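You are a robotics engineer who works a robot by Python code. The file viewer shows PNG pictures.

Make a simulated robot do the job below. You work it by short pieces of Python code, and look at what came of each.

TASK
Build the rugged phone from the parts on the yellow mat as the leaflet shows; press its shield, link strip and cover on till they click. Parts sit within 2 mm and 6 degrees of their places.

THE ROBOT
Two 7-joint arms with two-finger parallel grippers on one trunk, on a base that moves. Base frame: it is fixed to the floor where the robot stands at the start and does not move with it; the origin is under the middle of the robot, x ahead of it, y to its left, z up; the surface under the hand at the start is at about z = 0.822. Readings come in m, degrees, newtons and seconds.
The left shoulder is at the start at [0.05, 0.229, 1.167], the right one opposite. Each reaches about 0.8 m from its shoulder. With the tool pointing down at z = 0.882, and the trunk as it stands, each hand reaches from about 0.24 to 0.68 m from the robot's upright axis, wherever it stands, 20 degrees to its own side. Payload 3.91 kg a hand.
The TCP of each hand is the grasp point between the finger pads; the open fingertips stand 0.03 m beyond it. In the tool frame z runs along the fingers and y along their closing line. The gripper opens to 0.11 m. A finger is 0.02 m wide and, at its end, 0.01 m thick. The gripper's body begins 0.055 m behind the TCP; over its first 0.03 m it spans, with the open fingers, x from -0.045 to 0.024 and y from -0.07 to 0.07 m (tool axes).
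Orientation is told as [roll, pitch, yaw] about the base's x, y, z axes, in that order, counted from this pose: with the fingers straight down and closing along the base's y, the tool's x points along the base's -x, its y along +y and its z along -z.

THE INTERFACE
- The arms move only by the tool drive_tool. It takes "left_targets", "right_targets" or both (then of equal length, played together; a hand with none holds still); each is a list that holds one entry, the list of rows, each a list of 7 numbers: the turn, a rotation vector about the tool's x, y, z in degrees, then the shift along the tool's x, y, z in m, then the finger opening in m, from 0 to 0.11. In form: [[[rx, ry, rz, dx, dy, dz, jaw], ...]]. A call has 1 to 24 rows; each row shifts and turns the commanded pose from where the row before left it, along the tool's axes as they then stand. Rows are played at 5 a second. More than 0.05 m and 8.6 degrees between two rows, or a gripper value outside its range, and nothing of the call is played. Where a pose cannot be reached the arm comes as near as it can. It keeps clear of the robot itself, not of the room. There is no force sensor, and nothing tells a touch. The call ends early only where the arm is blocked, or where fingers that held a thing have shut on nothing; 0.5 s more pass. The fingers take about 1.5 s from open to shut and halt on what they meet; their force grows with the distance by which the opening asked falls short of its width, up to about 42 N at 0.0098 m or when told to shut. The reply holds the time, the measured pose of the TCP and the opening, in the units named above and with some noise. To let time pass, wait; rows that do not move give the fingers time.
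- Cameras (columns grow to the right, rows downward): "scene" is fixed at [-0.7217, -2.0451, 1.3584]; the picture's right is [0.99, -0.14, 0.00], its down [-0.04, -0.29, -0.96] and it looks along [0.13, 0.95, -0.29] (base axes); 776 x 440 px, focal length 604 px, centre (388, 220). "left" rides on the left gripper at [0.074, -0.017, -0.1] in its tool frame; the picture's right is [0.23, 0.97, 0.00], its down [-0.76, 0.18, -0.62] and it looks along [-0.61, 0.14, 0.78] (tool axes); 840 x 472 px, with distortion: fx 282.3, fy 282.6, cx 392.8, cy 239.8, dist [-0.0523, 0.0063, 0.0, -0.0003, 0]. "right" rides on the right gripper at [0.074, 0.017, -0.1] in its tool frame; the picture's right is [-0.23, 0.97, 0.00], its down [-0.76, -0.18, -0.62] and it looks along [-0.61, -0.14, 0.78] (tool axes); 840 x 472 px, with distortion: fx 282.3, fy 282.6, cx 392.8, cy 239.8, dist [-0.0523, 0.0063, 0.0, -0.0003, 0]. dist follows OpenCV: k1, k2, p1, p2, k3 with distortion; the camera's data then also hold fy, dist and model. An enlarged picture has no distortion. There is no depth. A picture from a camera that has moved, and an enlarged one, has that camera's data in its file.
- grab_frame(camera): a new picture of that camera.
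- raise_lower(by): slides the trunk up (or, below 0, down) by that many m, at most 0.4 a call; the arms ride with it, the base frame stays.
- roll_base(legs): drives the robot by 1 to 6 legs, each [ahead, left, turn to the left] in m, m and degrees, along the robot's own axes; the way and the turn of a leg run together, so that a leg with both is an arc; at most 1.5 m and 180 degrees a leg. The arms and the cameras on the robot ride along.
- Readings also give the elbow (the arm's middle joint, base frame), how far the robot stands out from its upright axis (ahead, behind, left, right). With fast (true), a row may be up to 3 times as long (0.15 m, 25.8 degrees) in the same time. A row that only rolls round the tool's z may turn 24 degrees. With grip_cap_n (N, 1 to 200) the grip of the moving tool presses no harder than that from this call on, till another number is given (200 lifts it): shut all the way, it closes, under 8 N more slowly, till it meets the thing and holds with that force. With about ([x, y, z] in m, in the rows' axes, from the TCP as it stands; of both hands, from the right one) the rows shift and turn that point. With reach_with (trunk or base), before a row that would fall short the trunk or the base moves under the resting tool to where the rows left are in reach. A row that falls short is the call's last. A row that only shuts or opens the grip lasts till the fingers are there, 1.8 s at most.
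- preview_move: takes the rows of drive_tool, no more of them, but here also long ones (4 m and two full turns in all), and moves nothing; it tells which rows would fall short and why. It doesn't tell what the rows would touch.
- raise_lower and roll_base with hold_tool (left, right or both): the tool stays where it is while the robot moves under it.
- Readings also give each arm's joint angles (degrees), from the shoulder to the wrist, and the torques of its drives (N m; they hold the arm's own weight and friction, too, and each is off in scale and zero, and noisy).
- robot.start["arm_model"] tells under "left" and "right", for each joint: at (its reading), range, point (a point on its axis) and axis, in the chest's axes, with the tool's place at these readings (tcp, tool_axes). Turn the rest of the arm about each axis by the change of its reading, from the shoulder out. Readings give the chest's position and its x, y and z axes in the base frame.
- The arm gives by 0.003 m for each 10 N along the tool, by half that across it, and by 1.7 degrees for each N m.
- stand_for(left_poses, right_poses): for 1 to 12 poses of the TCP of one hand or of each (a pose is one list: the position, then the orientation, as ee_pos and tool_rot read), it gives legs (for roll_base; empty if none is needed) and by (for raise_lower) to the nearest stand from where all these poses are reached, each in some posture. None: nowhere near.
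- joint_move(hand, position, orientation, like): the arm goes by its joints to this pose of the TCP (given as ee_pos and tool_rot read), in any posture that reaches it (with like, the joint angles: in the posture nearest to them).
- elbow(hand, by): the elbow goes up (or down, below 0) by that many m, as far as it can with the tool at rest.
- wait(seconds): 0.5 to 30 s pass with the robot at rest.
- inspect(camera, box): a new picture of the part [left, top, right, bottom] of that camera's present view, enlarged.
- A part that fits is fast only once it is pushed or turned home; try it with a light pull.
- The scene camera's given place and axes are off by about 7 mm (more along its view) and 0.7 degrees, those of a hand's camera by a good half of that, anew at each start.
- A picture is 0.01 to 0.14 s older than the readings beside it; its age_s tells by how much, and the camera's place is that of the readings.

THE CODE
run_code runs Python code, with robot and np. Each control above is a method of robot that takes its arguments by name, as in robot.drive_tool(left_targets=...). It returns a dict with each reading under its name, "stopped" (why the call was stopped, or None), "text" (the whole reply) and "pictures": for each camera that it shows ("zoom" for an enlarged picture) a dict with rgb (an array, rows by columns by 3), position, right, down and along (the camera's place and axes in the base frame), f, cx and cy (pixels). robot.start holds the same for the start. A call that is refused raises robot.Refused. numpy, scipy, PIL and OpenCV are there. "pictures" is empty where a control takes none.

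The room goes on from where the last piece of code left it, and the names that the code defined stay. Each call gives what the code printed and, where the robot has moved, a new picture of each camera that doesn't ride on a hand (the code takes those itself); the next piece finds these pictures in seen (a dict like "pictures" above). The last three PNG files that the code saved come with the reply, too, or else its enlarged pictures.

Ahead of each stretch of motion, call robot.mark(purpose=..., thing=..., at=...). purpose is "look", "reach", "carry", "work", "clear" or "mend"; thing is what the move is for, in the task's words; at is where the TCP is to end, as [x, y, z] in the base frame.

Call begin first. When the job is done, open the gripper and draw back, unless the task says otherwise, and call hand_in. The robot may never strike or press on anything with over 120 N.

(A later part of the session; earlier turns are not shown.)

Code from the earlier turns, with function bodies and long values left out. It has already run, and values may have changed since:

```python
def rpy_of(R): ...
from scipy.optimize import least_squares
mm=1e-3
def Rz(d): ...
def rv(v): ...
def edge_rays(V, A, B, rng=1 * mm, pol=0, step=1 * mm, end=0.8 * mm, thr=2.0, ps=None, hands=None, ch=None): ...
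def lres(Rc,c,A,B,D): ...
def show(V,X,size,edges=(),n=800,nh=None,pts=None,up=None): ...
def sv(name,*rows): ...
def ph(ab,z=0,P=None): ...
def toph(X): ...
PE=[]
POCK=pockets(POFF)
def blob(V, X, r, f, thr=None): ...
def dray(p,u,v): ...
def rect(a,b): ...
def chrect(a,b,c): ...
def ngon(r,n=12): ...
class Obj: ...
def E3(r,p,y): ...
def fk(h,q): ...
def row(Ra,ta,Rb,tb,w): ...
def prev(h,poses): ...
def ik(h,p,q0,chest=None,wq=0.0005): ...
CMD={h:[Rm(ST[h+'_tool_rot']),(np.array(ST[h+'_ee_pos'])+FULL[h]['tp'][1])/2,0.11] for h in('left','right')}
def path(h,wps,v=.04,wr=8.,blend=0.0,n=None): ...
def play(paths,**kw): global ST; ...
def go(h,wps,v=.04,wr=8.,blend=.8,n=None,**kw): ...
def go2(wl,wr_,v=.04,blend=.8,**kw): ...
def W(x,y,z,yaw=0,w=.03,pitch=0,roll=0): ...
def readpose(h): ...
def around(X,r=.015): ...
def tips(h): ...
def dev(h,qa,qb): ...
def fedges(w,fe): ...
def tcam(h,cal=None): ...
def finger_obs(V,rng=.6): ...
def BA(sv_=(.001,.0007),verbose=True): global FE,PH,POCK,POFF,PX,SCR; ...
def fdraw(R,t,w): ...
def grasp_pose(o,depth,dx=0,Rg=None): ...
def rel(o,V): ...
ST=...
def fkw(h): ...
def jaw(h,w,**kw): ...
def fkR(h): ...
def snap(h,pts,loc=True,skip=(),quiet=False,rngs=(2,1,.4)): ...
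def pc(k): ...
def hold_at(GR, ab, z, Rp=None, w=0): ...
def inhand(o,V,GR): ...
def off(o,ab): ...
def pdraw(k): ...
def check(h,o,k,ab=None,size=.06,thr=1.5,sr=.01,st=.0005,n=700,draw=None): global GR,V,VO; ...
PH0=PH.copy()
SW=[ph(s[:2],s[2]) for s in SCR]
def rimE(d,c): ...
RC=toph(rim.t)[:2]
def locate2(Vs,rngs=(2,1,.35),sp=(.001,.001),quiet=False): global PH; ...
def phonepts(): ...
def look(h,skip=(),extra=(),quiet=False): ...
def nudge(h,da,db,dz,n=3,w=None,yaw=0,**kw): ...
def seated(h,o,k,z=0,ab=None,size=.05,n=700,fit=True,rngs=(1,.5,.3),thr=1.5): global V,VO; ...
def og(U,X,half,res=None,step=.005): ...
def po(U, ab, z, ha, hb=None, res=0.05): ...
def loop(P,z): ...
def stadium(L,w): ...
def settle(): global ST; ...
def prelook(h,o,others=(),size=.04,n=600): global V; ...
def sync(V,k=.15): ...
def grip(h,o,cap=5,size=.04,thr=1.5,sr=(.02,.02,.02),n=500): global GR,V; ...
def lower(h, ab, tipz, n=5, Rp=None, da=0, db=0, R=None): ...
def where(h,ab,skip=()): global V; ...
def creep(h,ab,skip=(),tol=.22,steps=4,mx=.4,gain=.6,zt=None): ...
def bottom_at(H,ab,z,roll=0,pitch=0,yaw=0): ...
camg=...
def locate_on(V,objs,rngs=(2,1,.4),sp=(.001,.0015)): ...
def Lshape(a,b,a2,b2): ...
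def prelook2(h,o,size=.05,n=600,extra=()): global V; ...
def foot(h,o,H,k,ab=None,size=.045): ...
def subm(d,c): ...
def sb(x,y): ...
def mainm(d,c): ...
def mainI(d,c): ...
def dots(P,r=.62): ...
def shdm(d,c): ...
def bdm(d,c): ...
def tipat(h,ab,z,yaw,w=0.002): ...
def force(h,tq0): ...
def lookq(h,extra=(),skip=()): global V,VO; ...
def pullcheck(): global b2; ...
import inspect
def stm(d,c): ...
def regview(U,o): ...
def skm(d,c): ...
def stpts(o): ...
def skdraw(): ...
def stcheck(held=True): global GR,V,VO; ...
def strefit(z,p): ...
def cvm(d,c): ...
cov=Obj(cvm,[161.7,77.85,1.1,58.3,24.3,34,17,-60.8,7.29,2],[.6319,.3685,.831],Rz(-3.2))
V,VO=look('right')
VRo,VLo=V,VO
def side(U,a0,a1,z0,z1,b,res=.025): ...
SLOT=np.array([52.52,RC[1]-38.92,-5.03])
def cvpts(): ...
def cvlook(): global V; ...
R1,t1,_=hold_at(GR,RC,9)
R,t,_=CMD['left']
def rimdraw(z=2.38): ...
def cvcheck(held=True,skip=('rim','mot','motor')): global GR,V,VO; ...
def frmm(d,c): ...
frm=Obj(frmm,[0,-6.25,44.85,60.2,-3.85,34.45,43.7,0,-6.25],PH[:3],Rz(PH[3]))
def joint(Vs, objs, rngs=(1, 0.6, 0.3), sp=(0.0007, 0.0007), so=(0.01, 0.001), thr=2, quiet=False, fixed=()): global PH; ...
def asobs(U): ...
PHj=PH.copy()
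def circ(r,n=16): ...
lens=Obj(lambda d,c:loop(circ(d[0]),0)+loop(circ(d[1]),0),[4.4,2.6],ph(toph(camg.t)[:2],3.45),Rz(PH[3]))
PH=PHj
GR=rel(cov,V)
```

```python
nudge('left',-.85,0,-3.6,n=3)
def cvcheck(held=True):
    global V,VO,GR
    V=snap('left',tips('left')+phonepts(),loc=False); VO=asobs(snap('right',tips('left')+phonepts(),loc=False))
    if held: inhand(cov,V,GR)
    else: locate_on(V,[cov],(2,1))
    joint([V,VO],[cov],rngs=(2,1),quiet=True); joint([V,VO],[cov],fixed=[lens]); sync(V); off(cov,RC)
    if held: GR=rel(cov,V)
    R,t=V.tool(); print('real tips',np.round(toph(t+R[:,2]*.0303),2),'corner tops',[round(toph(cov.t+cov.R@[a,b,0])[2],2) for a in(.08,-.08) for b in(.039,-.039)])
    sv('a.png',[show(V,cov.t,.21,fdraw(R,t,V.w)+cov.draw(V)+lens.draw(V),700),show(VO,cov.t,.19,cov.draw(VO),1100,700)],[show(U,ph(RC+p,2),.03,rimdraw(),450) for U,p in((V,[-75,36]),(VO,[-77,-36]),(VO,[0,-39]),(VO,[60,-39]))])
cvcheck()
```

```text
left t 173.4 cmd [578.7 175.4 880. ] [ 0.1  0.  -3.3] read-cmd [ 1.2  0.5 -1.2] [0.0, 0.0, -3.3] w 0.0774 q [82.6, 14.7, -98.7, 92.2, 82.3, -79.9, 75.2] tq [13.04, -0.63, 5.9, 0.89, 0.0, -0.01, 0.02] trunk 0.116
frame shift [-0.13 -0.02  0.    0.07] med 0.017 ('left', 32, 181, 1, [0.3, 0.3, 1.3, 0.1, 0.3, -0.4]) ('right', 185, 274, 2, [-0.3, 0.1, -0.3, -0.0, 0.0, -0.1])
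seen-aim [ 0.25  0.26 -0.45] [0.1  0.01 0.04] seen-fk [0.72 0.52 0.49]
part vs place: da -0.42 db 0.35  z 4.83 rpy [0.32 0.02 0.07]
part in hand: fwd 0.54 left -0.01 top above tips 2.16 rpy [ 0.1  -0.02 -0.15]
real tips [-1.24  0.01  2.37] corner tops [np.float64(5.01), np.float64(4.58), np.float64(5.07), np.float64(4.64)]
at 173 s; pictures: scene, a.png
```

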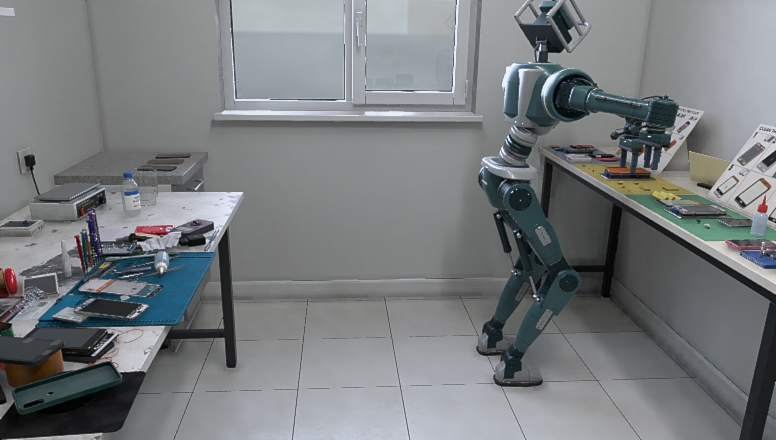

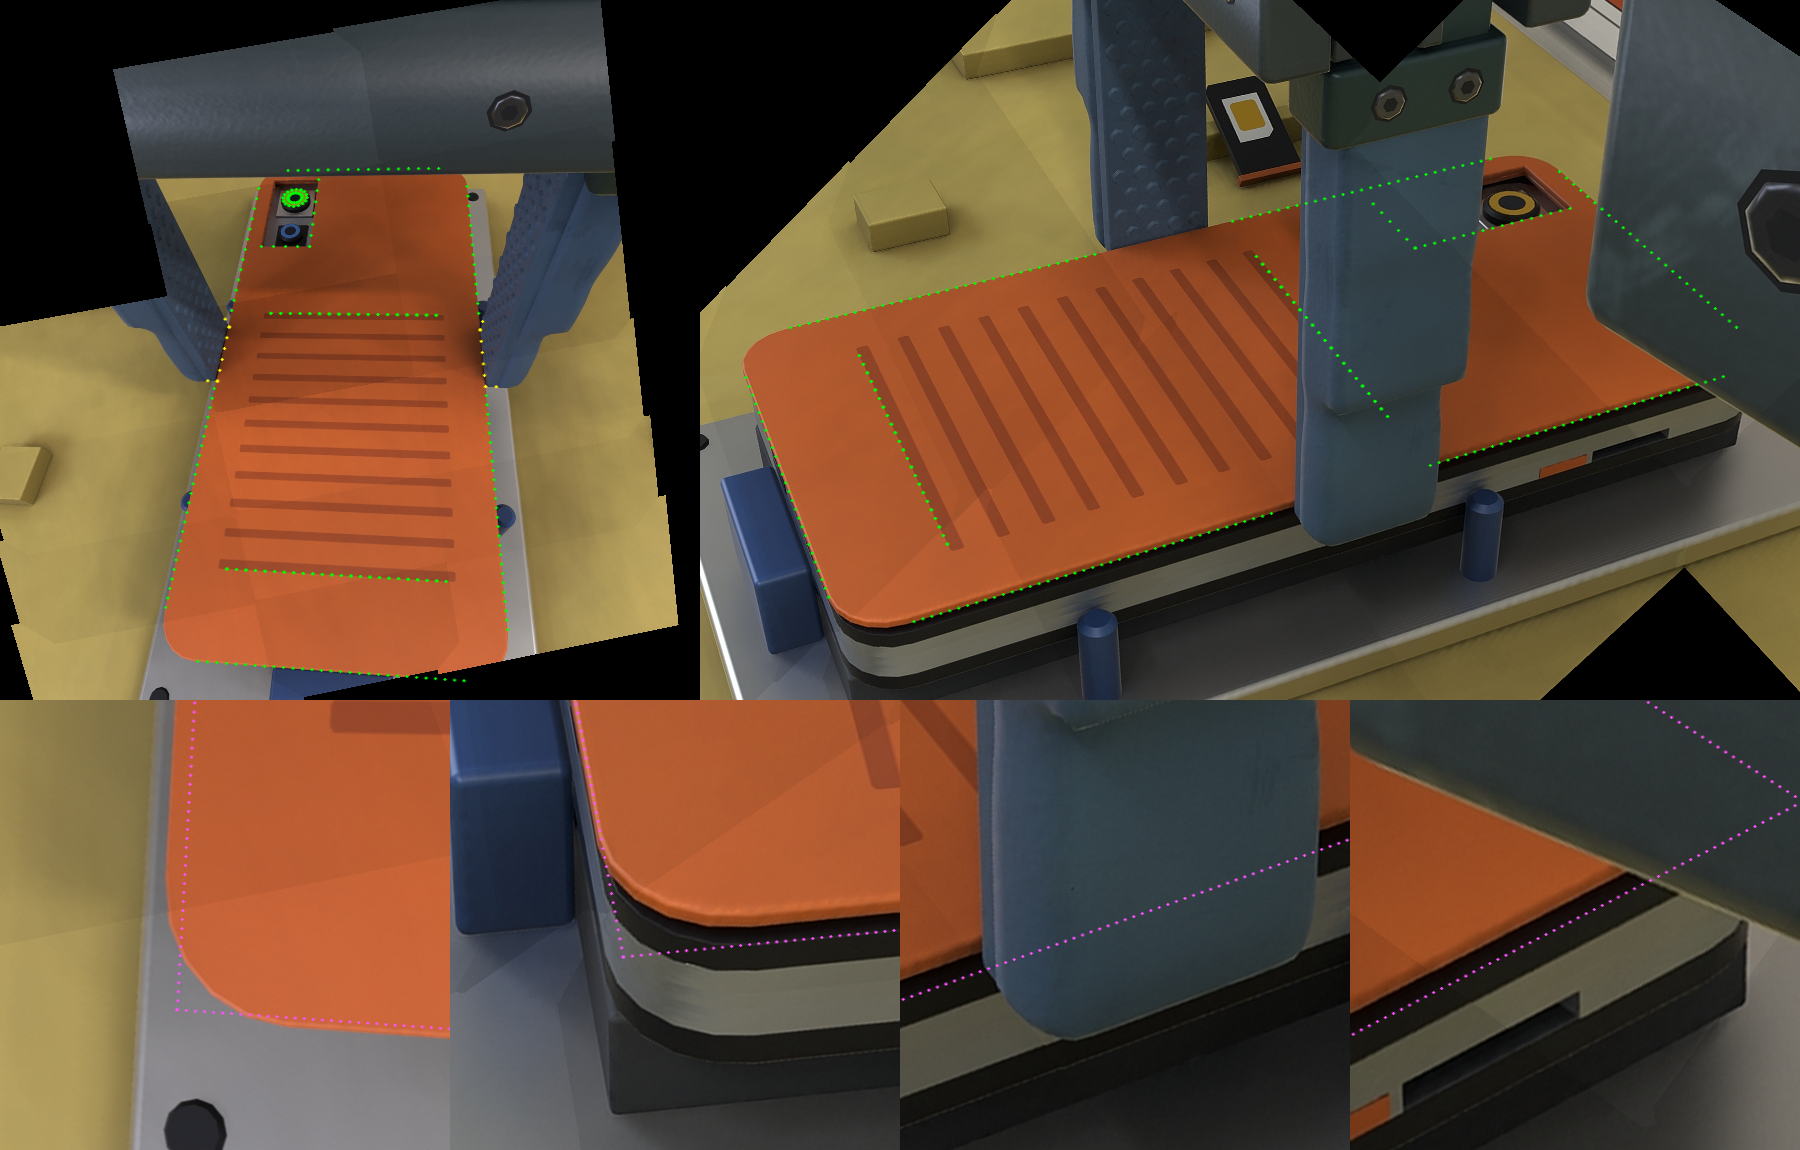

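```python
nudge('left',.35,-.35,-.6,n=2)
cvcheck()
```

```text
left t 173.9 cmd [579.1 175.  879.3] [ 0.1  0.  -3.3] read-cmd [-0.2  0.6 -0.3] [0.0, 0.0, -3.3] w 0.0774 q [82.6, 14.6, -98.7, 92.1, 82.2, -79.9, 75.3] tq [12.76, -1.3, 5.73, 0.58, 0.1, 0.01, 0.07] trunk 0.116
frame shift [-0.14  0.09  0.    0.1 ] med 0.02 ('left', 32, 177, 1, [0.4, 0.5, 1.1, 0.1, 0.3, -0.4]) ('right', 185, 274, 2, [-0.3, 0.1, -0.2, -0.0, 0.1, -0.1])
seen-aim [-0.18 -0.01  0.2 ] [ 0.02 -0.07  0.05] seen-fk [0.18 0.36 0.49]
part vs place: da -0.38 db -0.40  z 4.79 rpy [ 0.35 -0.02  0.05]
part in hand: fwd 0.54 left -0.03 top above tips 2.14 rpy [ 0.18  0.01 -0.15]
real tips [-1.2  -0.74  2.35] corner tops [np.float64(5.06), np.float64(4.59), np.float64(4.99), np.float64(4.52)]
at 174 s; pictures: scene, a.png
```

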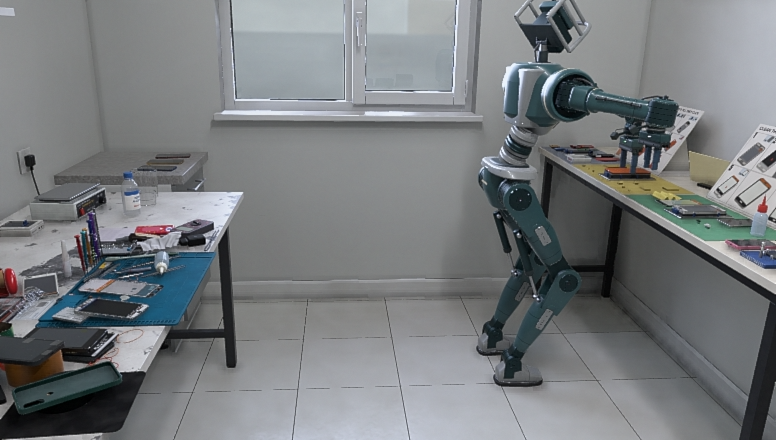

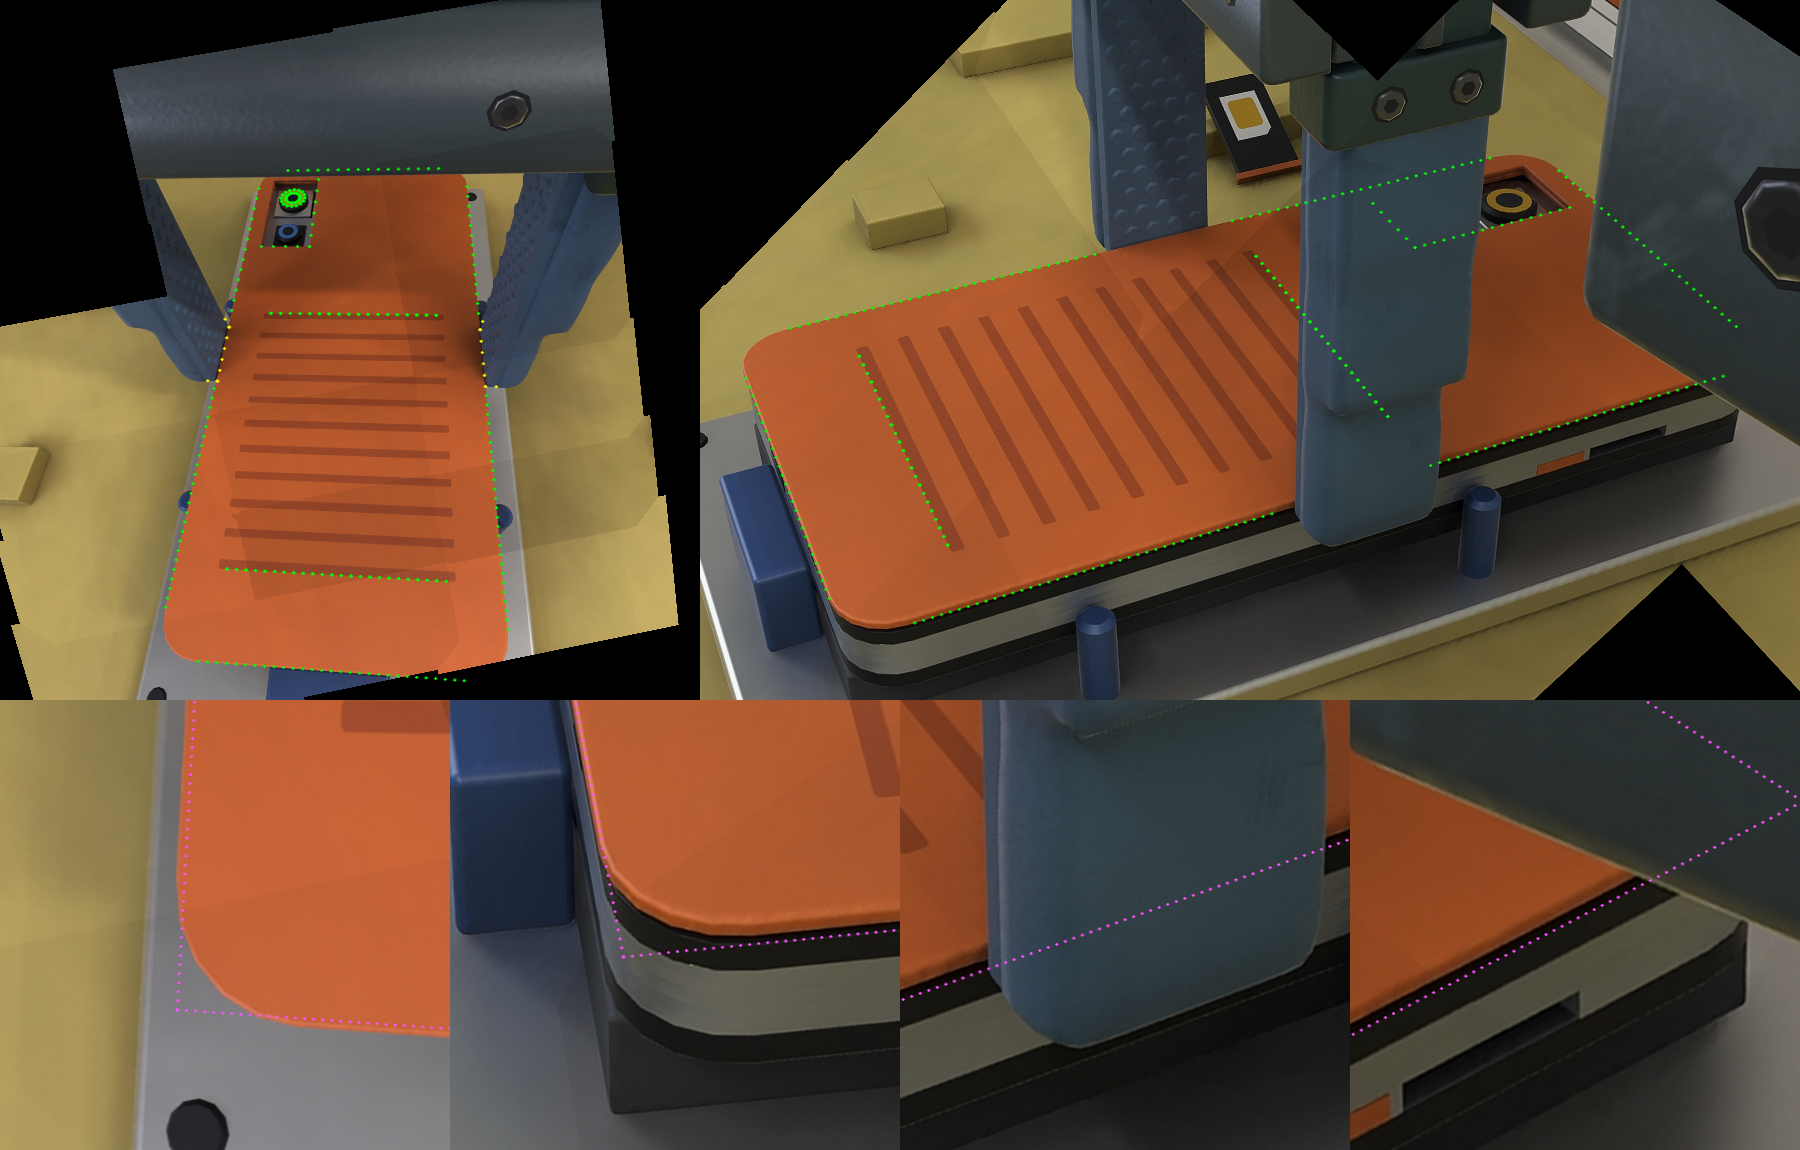

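```python
R,t,_=CMD['left']
robot.mark(purpose='clear',thing='cover',at=list(map(float,t+[0,0,.009])))
jaw('left',.084)
PC=tipat('left',RC,11,0,.044)
go('left',[(R,t+[0,0,.009],.084)],n=2,blend=0)
robot.mark(purpose='reach',thing='cover',at=list(map(float,tipat('left',RC,4.5,0)[1])))
go('left',[tipat('left',RC,9,0,.044)],n=4,blend=0)
cvcheck(False)
```

```text
left t 174.5 cmd [579.1 175.  879.4] [ 0.1  0.  -3.3] read-cmd [-2.  -0.8 -1.8] [0.0, 0.0, -3.3] w 0.0844 q [82.5, 14.6, -98.8, 92.3, 82.1, -79.8, 75.5] tq [13.07, 0.2, 5.8, 0.75, 0.01, 0.02, 0.01] trunk 0.116
left t 175.3 cmd [579.1 175.  888.4] [ 0.1  0.  -3.3] read-cmd [-0.2 -0.3 -0.4] [0.1, -0.1, -3.3] w 0.0844 q [83.3, 14.8, -98.0, 92.6, 82.9, -80.8, 75.3] tq [13.71, -0.29, 6.03, 0.48, 0.07, -0.04, 0.01] trunk 0.116
left t 178.0 cmd [579.9 175.4 886.2] [ 0.   0.  -3.4] read-cmd [0.3 0.4 0. ] [0.2, -0.2, -3.8] w 0.0454 q [83.1, 14.8, -98.1, 92.4, 82.7, -80.6, 74.9] tq [13.09, -0.31, 5.83, 0.66, 0.03, 0.0, 0.05] trunk 0.116
on objs n 137 med 0.021 d [ 5.99  0.27 -9.64 -0.27 -0.42  0.64]
frame shift [-0.17  0.17  0.    0.08] med 0.016 ('left', 15, 147, 1, [-0.3, -1.0, 1.1, -0.0, -0.4, 0.2]) ('right', 210, 291, 2, [0.0, 0.2, -0.2, 0.1, 0.4, -0.4])
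seen-aim [-0.63 -1.58  1.08] [ 0.42 -0.2  -0.36] seen-fk [-0.1  -1.23  1.54]
part vs place: da -0.24 db -1.54  z 5.90 rpy [ 0.07 -0.21  0.35]
real tips [-0.69 -1.83 10.08] corner tops [np.float64(6.24), np.float64(6.15), np.float64(5.65), np.float64(5.56)]
at 178 s; pictures: scene, a.png
```

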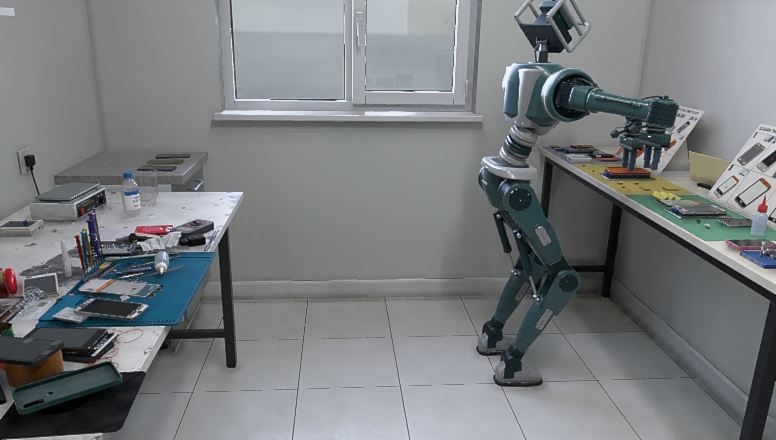

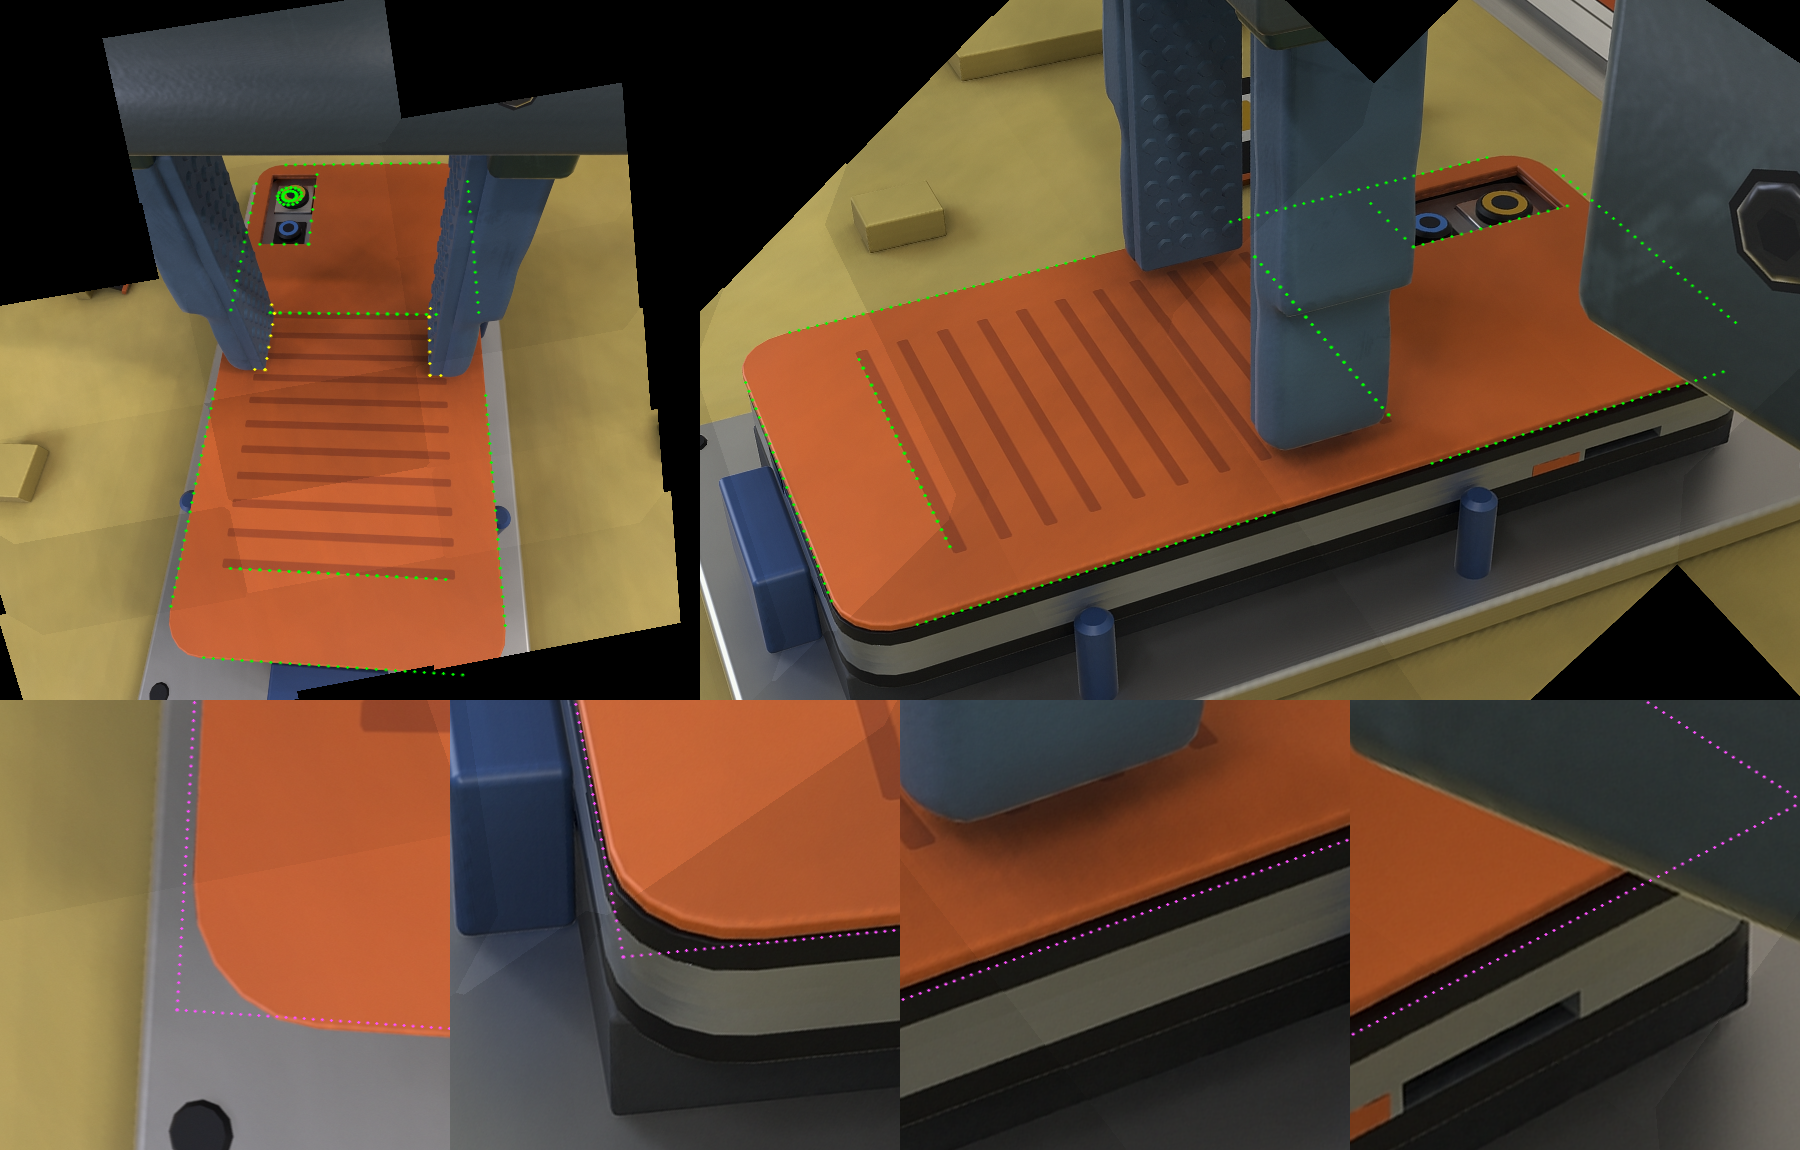

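```python
dd=np.array([.0004,.0014,-.0012]); cov.t=cov.t+dd; V.d[3:]+=dd; asobs(VO)
for i in range(2): joint([V,VO],[cov],fixed=[lens]); off(cov,RC)
print('corner tops',[round(toph(cov.t+cov.R@[a,b,0])[2],2) for a in(.08,-.08) for b in(.039,-.039)], (V.tool()[1]-CMD['left'][1])*1000, rpy_of(V.tool()[0]))
sv('a.png',[show(V,lens.t-[.008,0,0],.045,lens.draw(V)+cov.draw(V),800),show(VO,lens.t-[.008,0,0],.045,lens.draw(VO)+cov.draw(VO),800)])
```

```text
frame shift [-0.21  0.16  0.    0.09] med 0.016 ('left', 32, 166, 1, [0.0, 0.6, 1.1, -0.1, 0.2, -0.2]) ('right', 207, 288, 2, [-0.3, 0.0, -0.3, 0.2, -0.1, -0.3])
part vs place: da -0.01 db 0.09  z 4.50 rpy [ 0.36 -0.11  0.44]
frame shift [-0.21  0.15  0.    0.08] med 0.015 ('left', 32, 166, 1, [0.0, 0.6, 0.9, 0.0, -0.1, 0.1]) ('right', 208, 289, 2, [-0.2, -0.0, -0.2, -0.0, 0.0, 0.0])
part vs place: da -0.01 db 0.01  z 4.56 rpy [ 0.33 -0.08  0.49]
corner tops [np.float64(4.9), np.float64(4.44), np.float64(4.68), np.float64(4.23)] [-0.2172  0.1162 -0.4128] [ 0.4272 -0.105  -3.6699]
at 178 s; pictures: a.png
```

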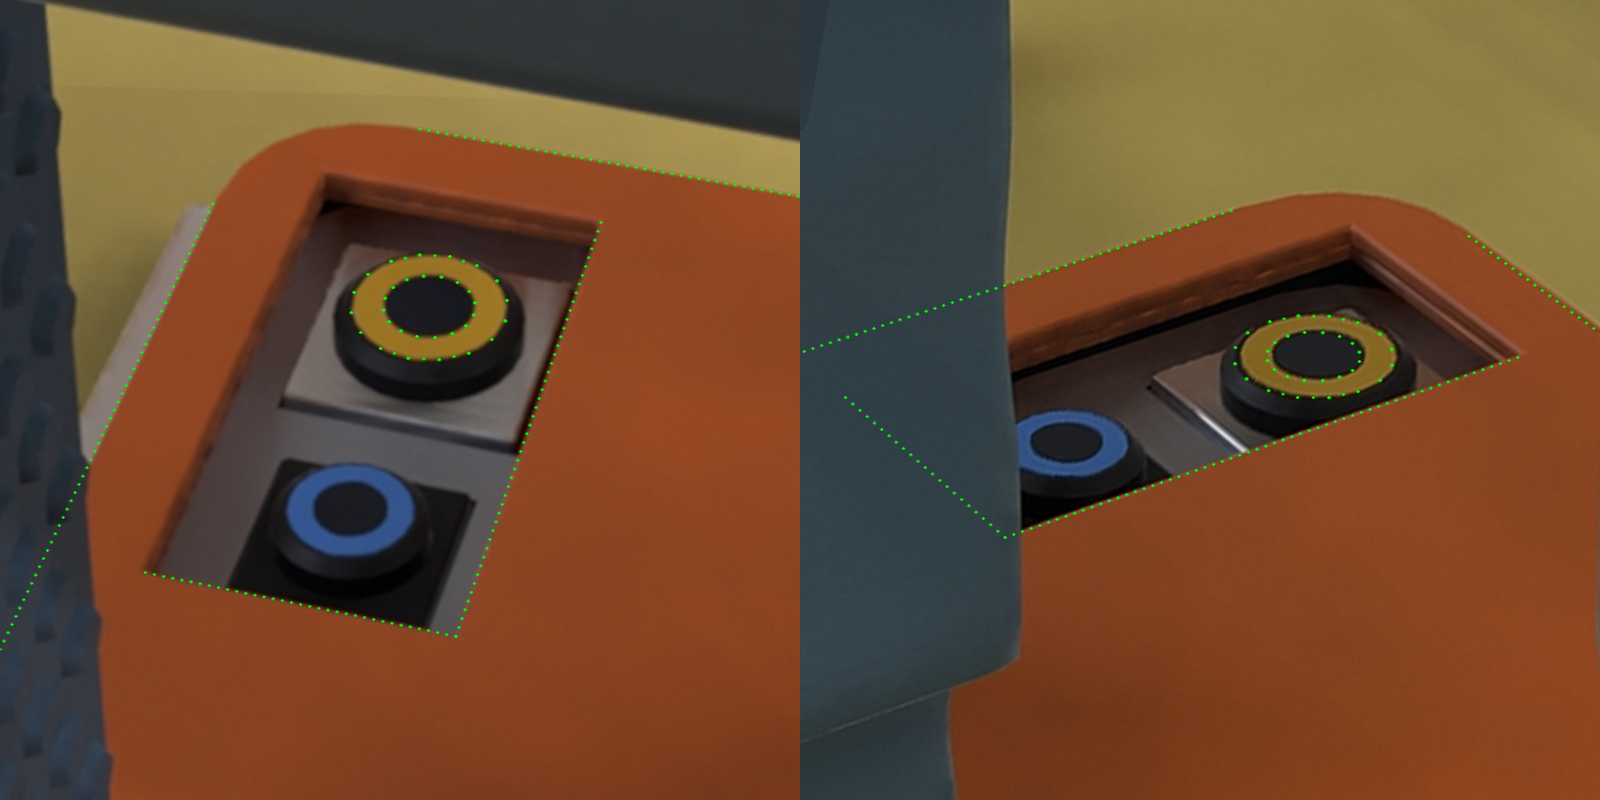

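```python
tq0=np.array(ST['left_joint torques'])
robot.mark(purpose='work',thing='cover',at=list(map(float,tipat('left',RC,3.4,0)[1])))
go('left',[tipat('left',RC,4.2,0,.044)+(.003,),tipat('left',RC,2,-.5,.044)+(.0012,),tipat('left',RC,-6,-.5,.044)+(.003,)],blend=0); print('F',force('left',tq0))
def cvfree(z,yaw=0):
    global V,VO
    V=snap('left',tips('left')+phonepts(),loc=False); VO=asobs(snap('right',tips('left')+phonepts(),loc=False)); VO.tight=.5
    joint([VO],[],rngs=(2,1),quiet=True); VO.tight=2
    lens.t=ph(lens.abz[:2],lens.abz[2]); locate2([V],(1.5,),quiet=True) if False else None
    joint([V],[],rngs=(2,),quiet=True); d0=V.d.copy(); joint([V],[],fixed=[lens],rngs=(1,1,.5),quiet=True)
    cov.t=ph(RC,z); cov.R=Rz(PH[3]+yaw)
    joint([V,VO],[cov],fixed=[lens],rngs=(1.5,1,.5),quiet=True); joint([V,VO],[cov],fixed=[lens]); off(cov,RC)
    R,t=V.tool(); print('real tips',np.round(toph(t+R[:,2]*.0303),2),'corner tops',np.round([toph(cov.t+cov.R@[a,b,0])[2] for a in(.08,-.08) for b in(.039,-.039)],2))
    sv('a.png',[show(V,cov.t,.21,fdraw(R,t,V.w)+cov.draw(V)+lens.draw(V),700),show(VO,cov.t,.19,cov.draw(VO)+frm.draw(VO,(255,0,255)),1100,700)],[show(U,ph(RC+p,2),.03,rimdraw(),450) for U,p in((V,[-75,36]),(VO,[-77,-36]),(VO,[0,-39]),(VO,[60,-39]))])
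cvfree(3.6,.2)
```

```text
left t 179.9 cmd [579.8 175.5 871.2] [ 0.   0.  -3.9] read-cmd [-1.2 -0.2 10.4] [0.0, -0.3, -4.1] w 0.0454 q [82.3, 14.8, -98.3, 92.1, 81.9, -80.0, 74.4] tq [5.17, -0.74, 0.17, -0.86, -0.55, 0.55, -0.06] trunk 0.116
F [  3.0454  -3.9113 -22.9601]
frame shift [-0.18  0.13  0.    0.09] med 0.014 ('left', 32, 156, 1, [0.4, -0.1, 0.2, 0.0, -0.0, -0.0]) ('right', 210, 291, 2, [-0.0, -0.1, -0.0, -0.0, 0.0, 0.0])
part vs place: da 0.05 db 0.07  z 3.57 rpy [ 0.24 -0.02  0.5 ]
real tips [-1.05 -0.2   3.4 ] corner tops [3.76 3.43 3.7  3.38]
at 180 s; pictures: scene, a.png
```

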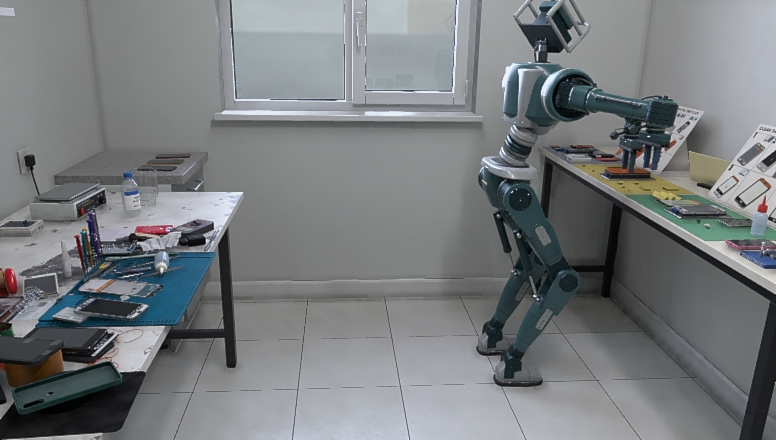

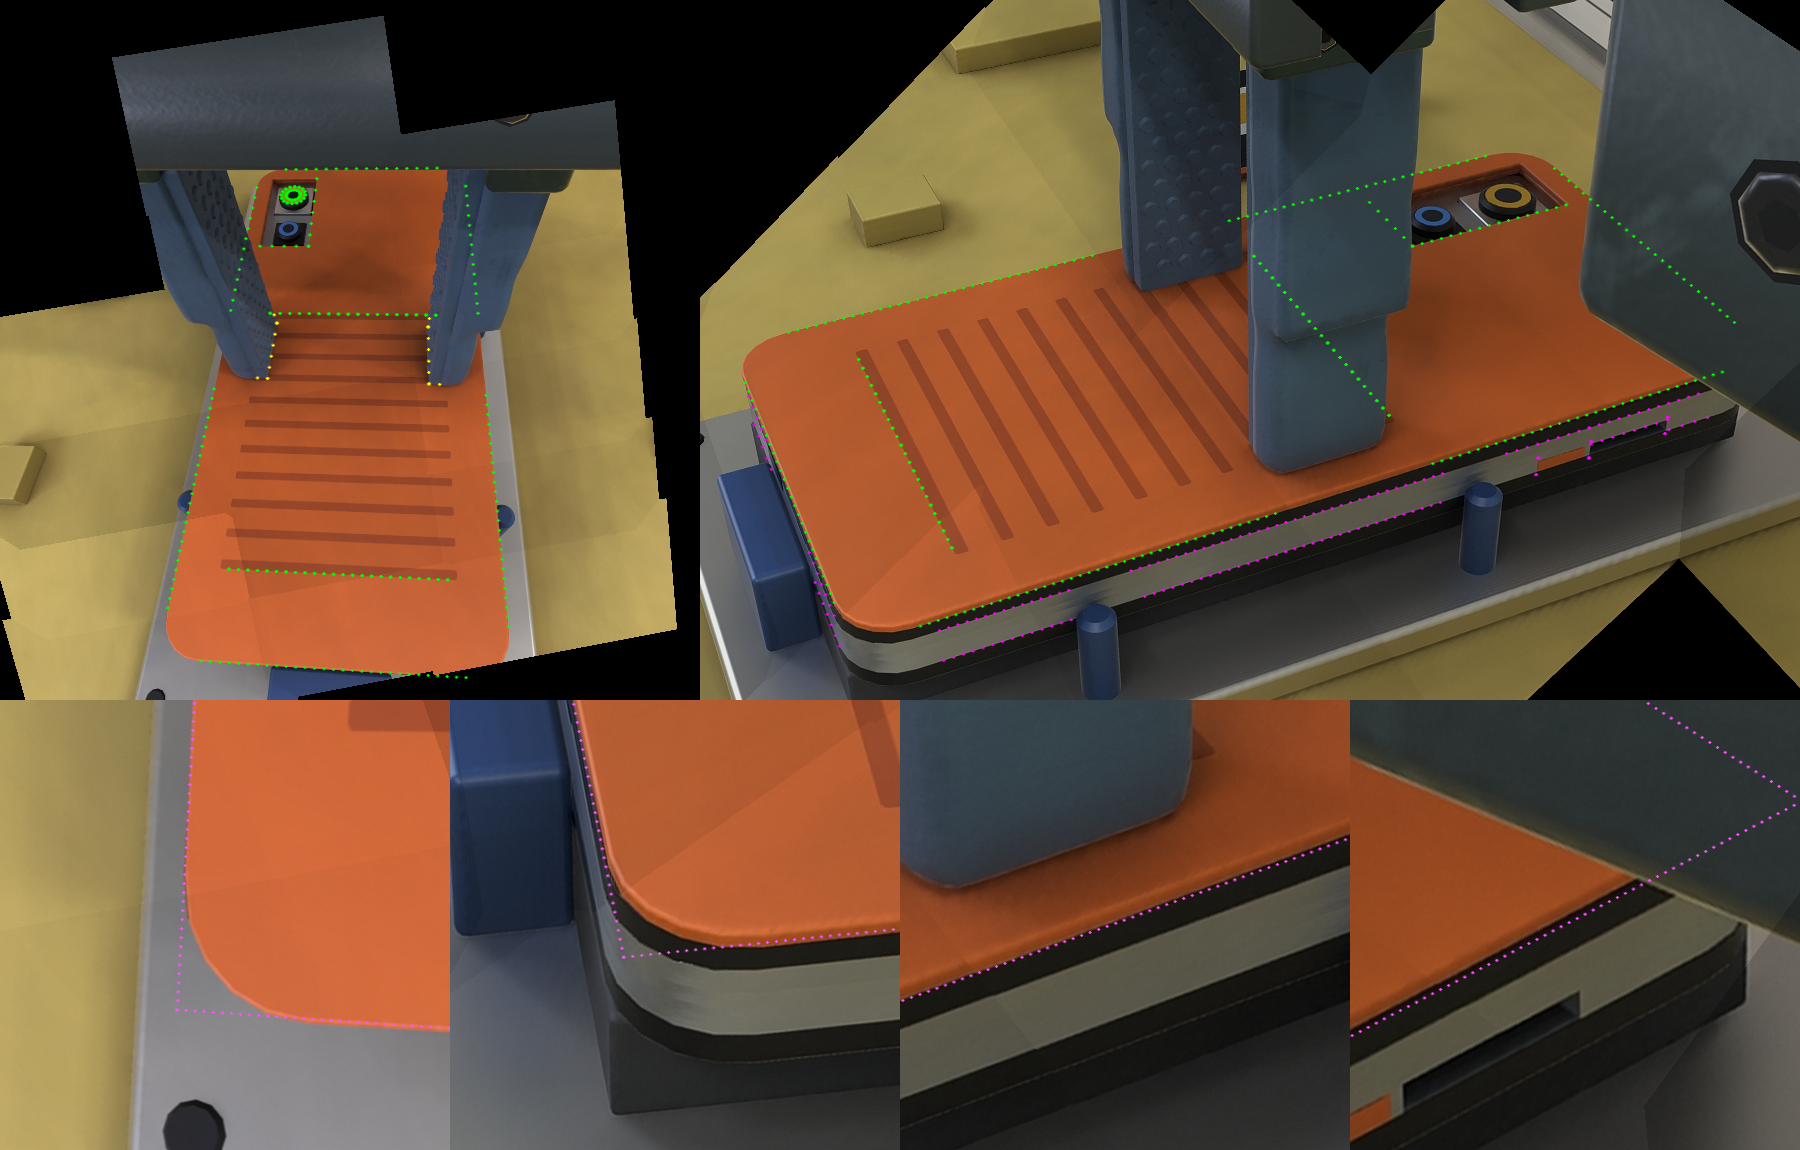

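```python
go('left',[tipat('left',RC,-13,-.5,.044)],n=4,blend=0); print('F',force('left',tq0))
cvfree(3.5,.3)
import shutil; shutil.copy('a.png','b.png')
robot.mark(purpose='clear',thing='cover',at=list(map(float,tipat('left',RC,14,0)[1])))
go('left',[tipat('left',RC,4,-.5,.044)+(.008,),tipat('left',RC,14,-.5,.044)+(.01,)],blend=0)
cvfree(3.5,.2)
```

```text
left t 180.8 cmd [579.8 175.5 864.2] [ 0.   0.  -3.9] read-cmd [-1.1 -0.3 17.2] [0.0, -0.2, -4.2] w 0.0454 q [82.1, 14.6, -98.2, 91.7, 81.9, -80.2, 74.1] tq [1.79, -1.39, -1.98, -1.5, -1.04, 1.64, -0.08] trunk 0.116
F [  5.678   -7.8719 -34.033 ]
frame shift [-0.12  0.06  0.    0.11] med 0.018 ('left', 32, 156, 1, [0.4, -0.1, 0.1, 0.0, -0.0, 0.0]) ('right', 210, 290, 2, [-0.1, 0.3, 0.0, 0.1, -0.0, 0.1])
part vs place: da 0.04 db 0.11  z 3.54 rpy [ 0.28 -0.04  0.48]
real tips [-1.05 -0.17  3.26] corner tops [3.78 3.41 3.67 3.3 ]
left t 182.1 cmd [579.9 175.4 891.2] [ 0.   0.  -3.9] read-cmd [-0.9  1.3  0.3] [0.0, -0.1, -4.2] w 0.0454 q [83.9, 15.1, -98.1, 92.9, 83.5, -80.8, 74.4] tq [13.05, -0.7, 5.84, 0.64, 0.04, 0.02, 0.06] trunk 0.116
frame shift [0.73 0.01 0.   0.06] med 0.022 ('left', 32, 171, 1, [0.8, -0.5, 0.2, -0.0, -0.0, -0.0]) ('right', 197, 282, 2, [0.0, 0.0, 0.0, 0.0, 0.0, -0.0])
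part vs place: da -0.53 db -0.15  z 3.97 rpy [ 0.27 -0.13  0.53]
real tips [-1.17  0.74 14.35] corner tops [4.33 3.96 3.98 3.61]
at 182 s; pictures: scene, b.png, a.png
```

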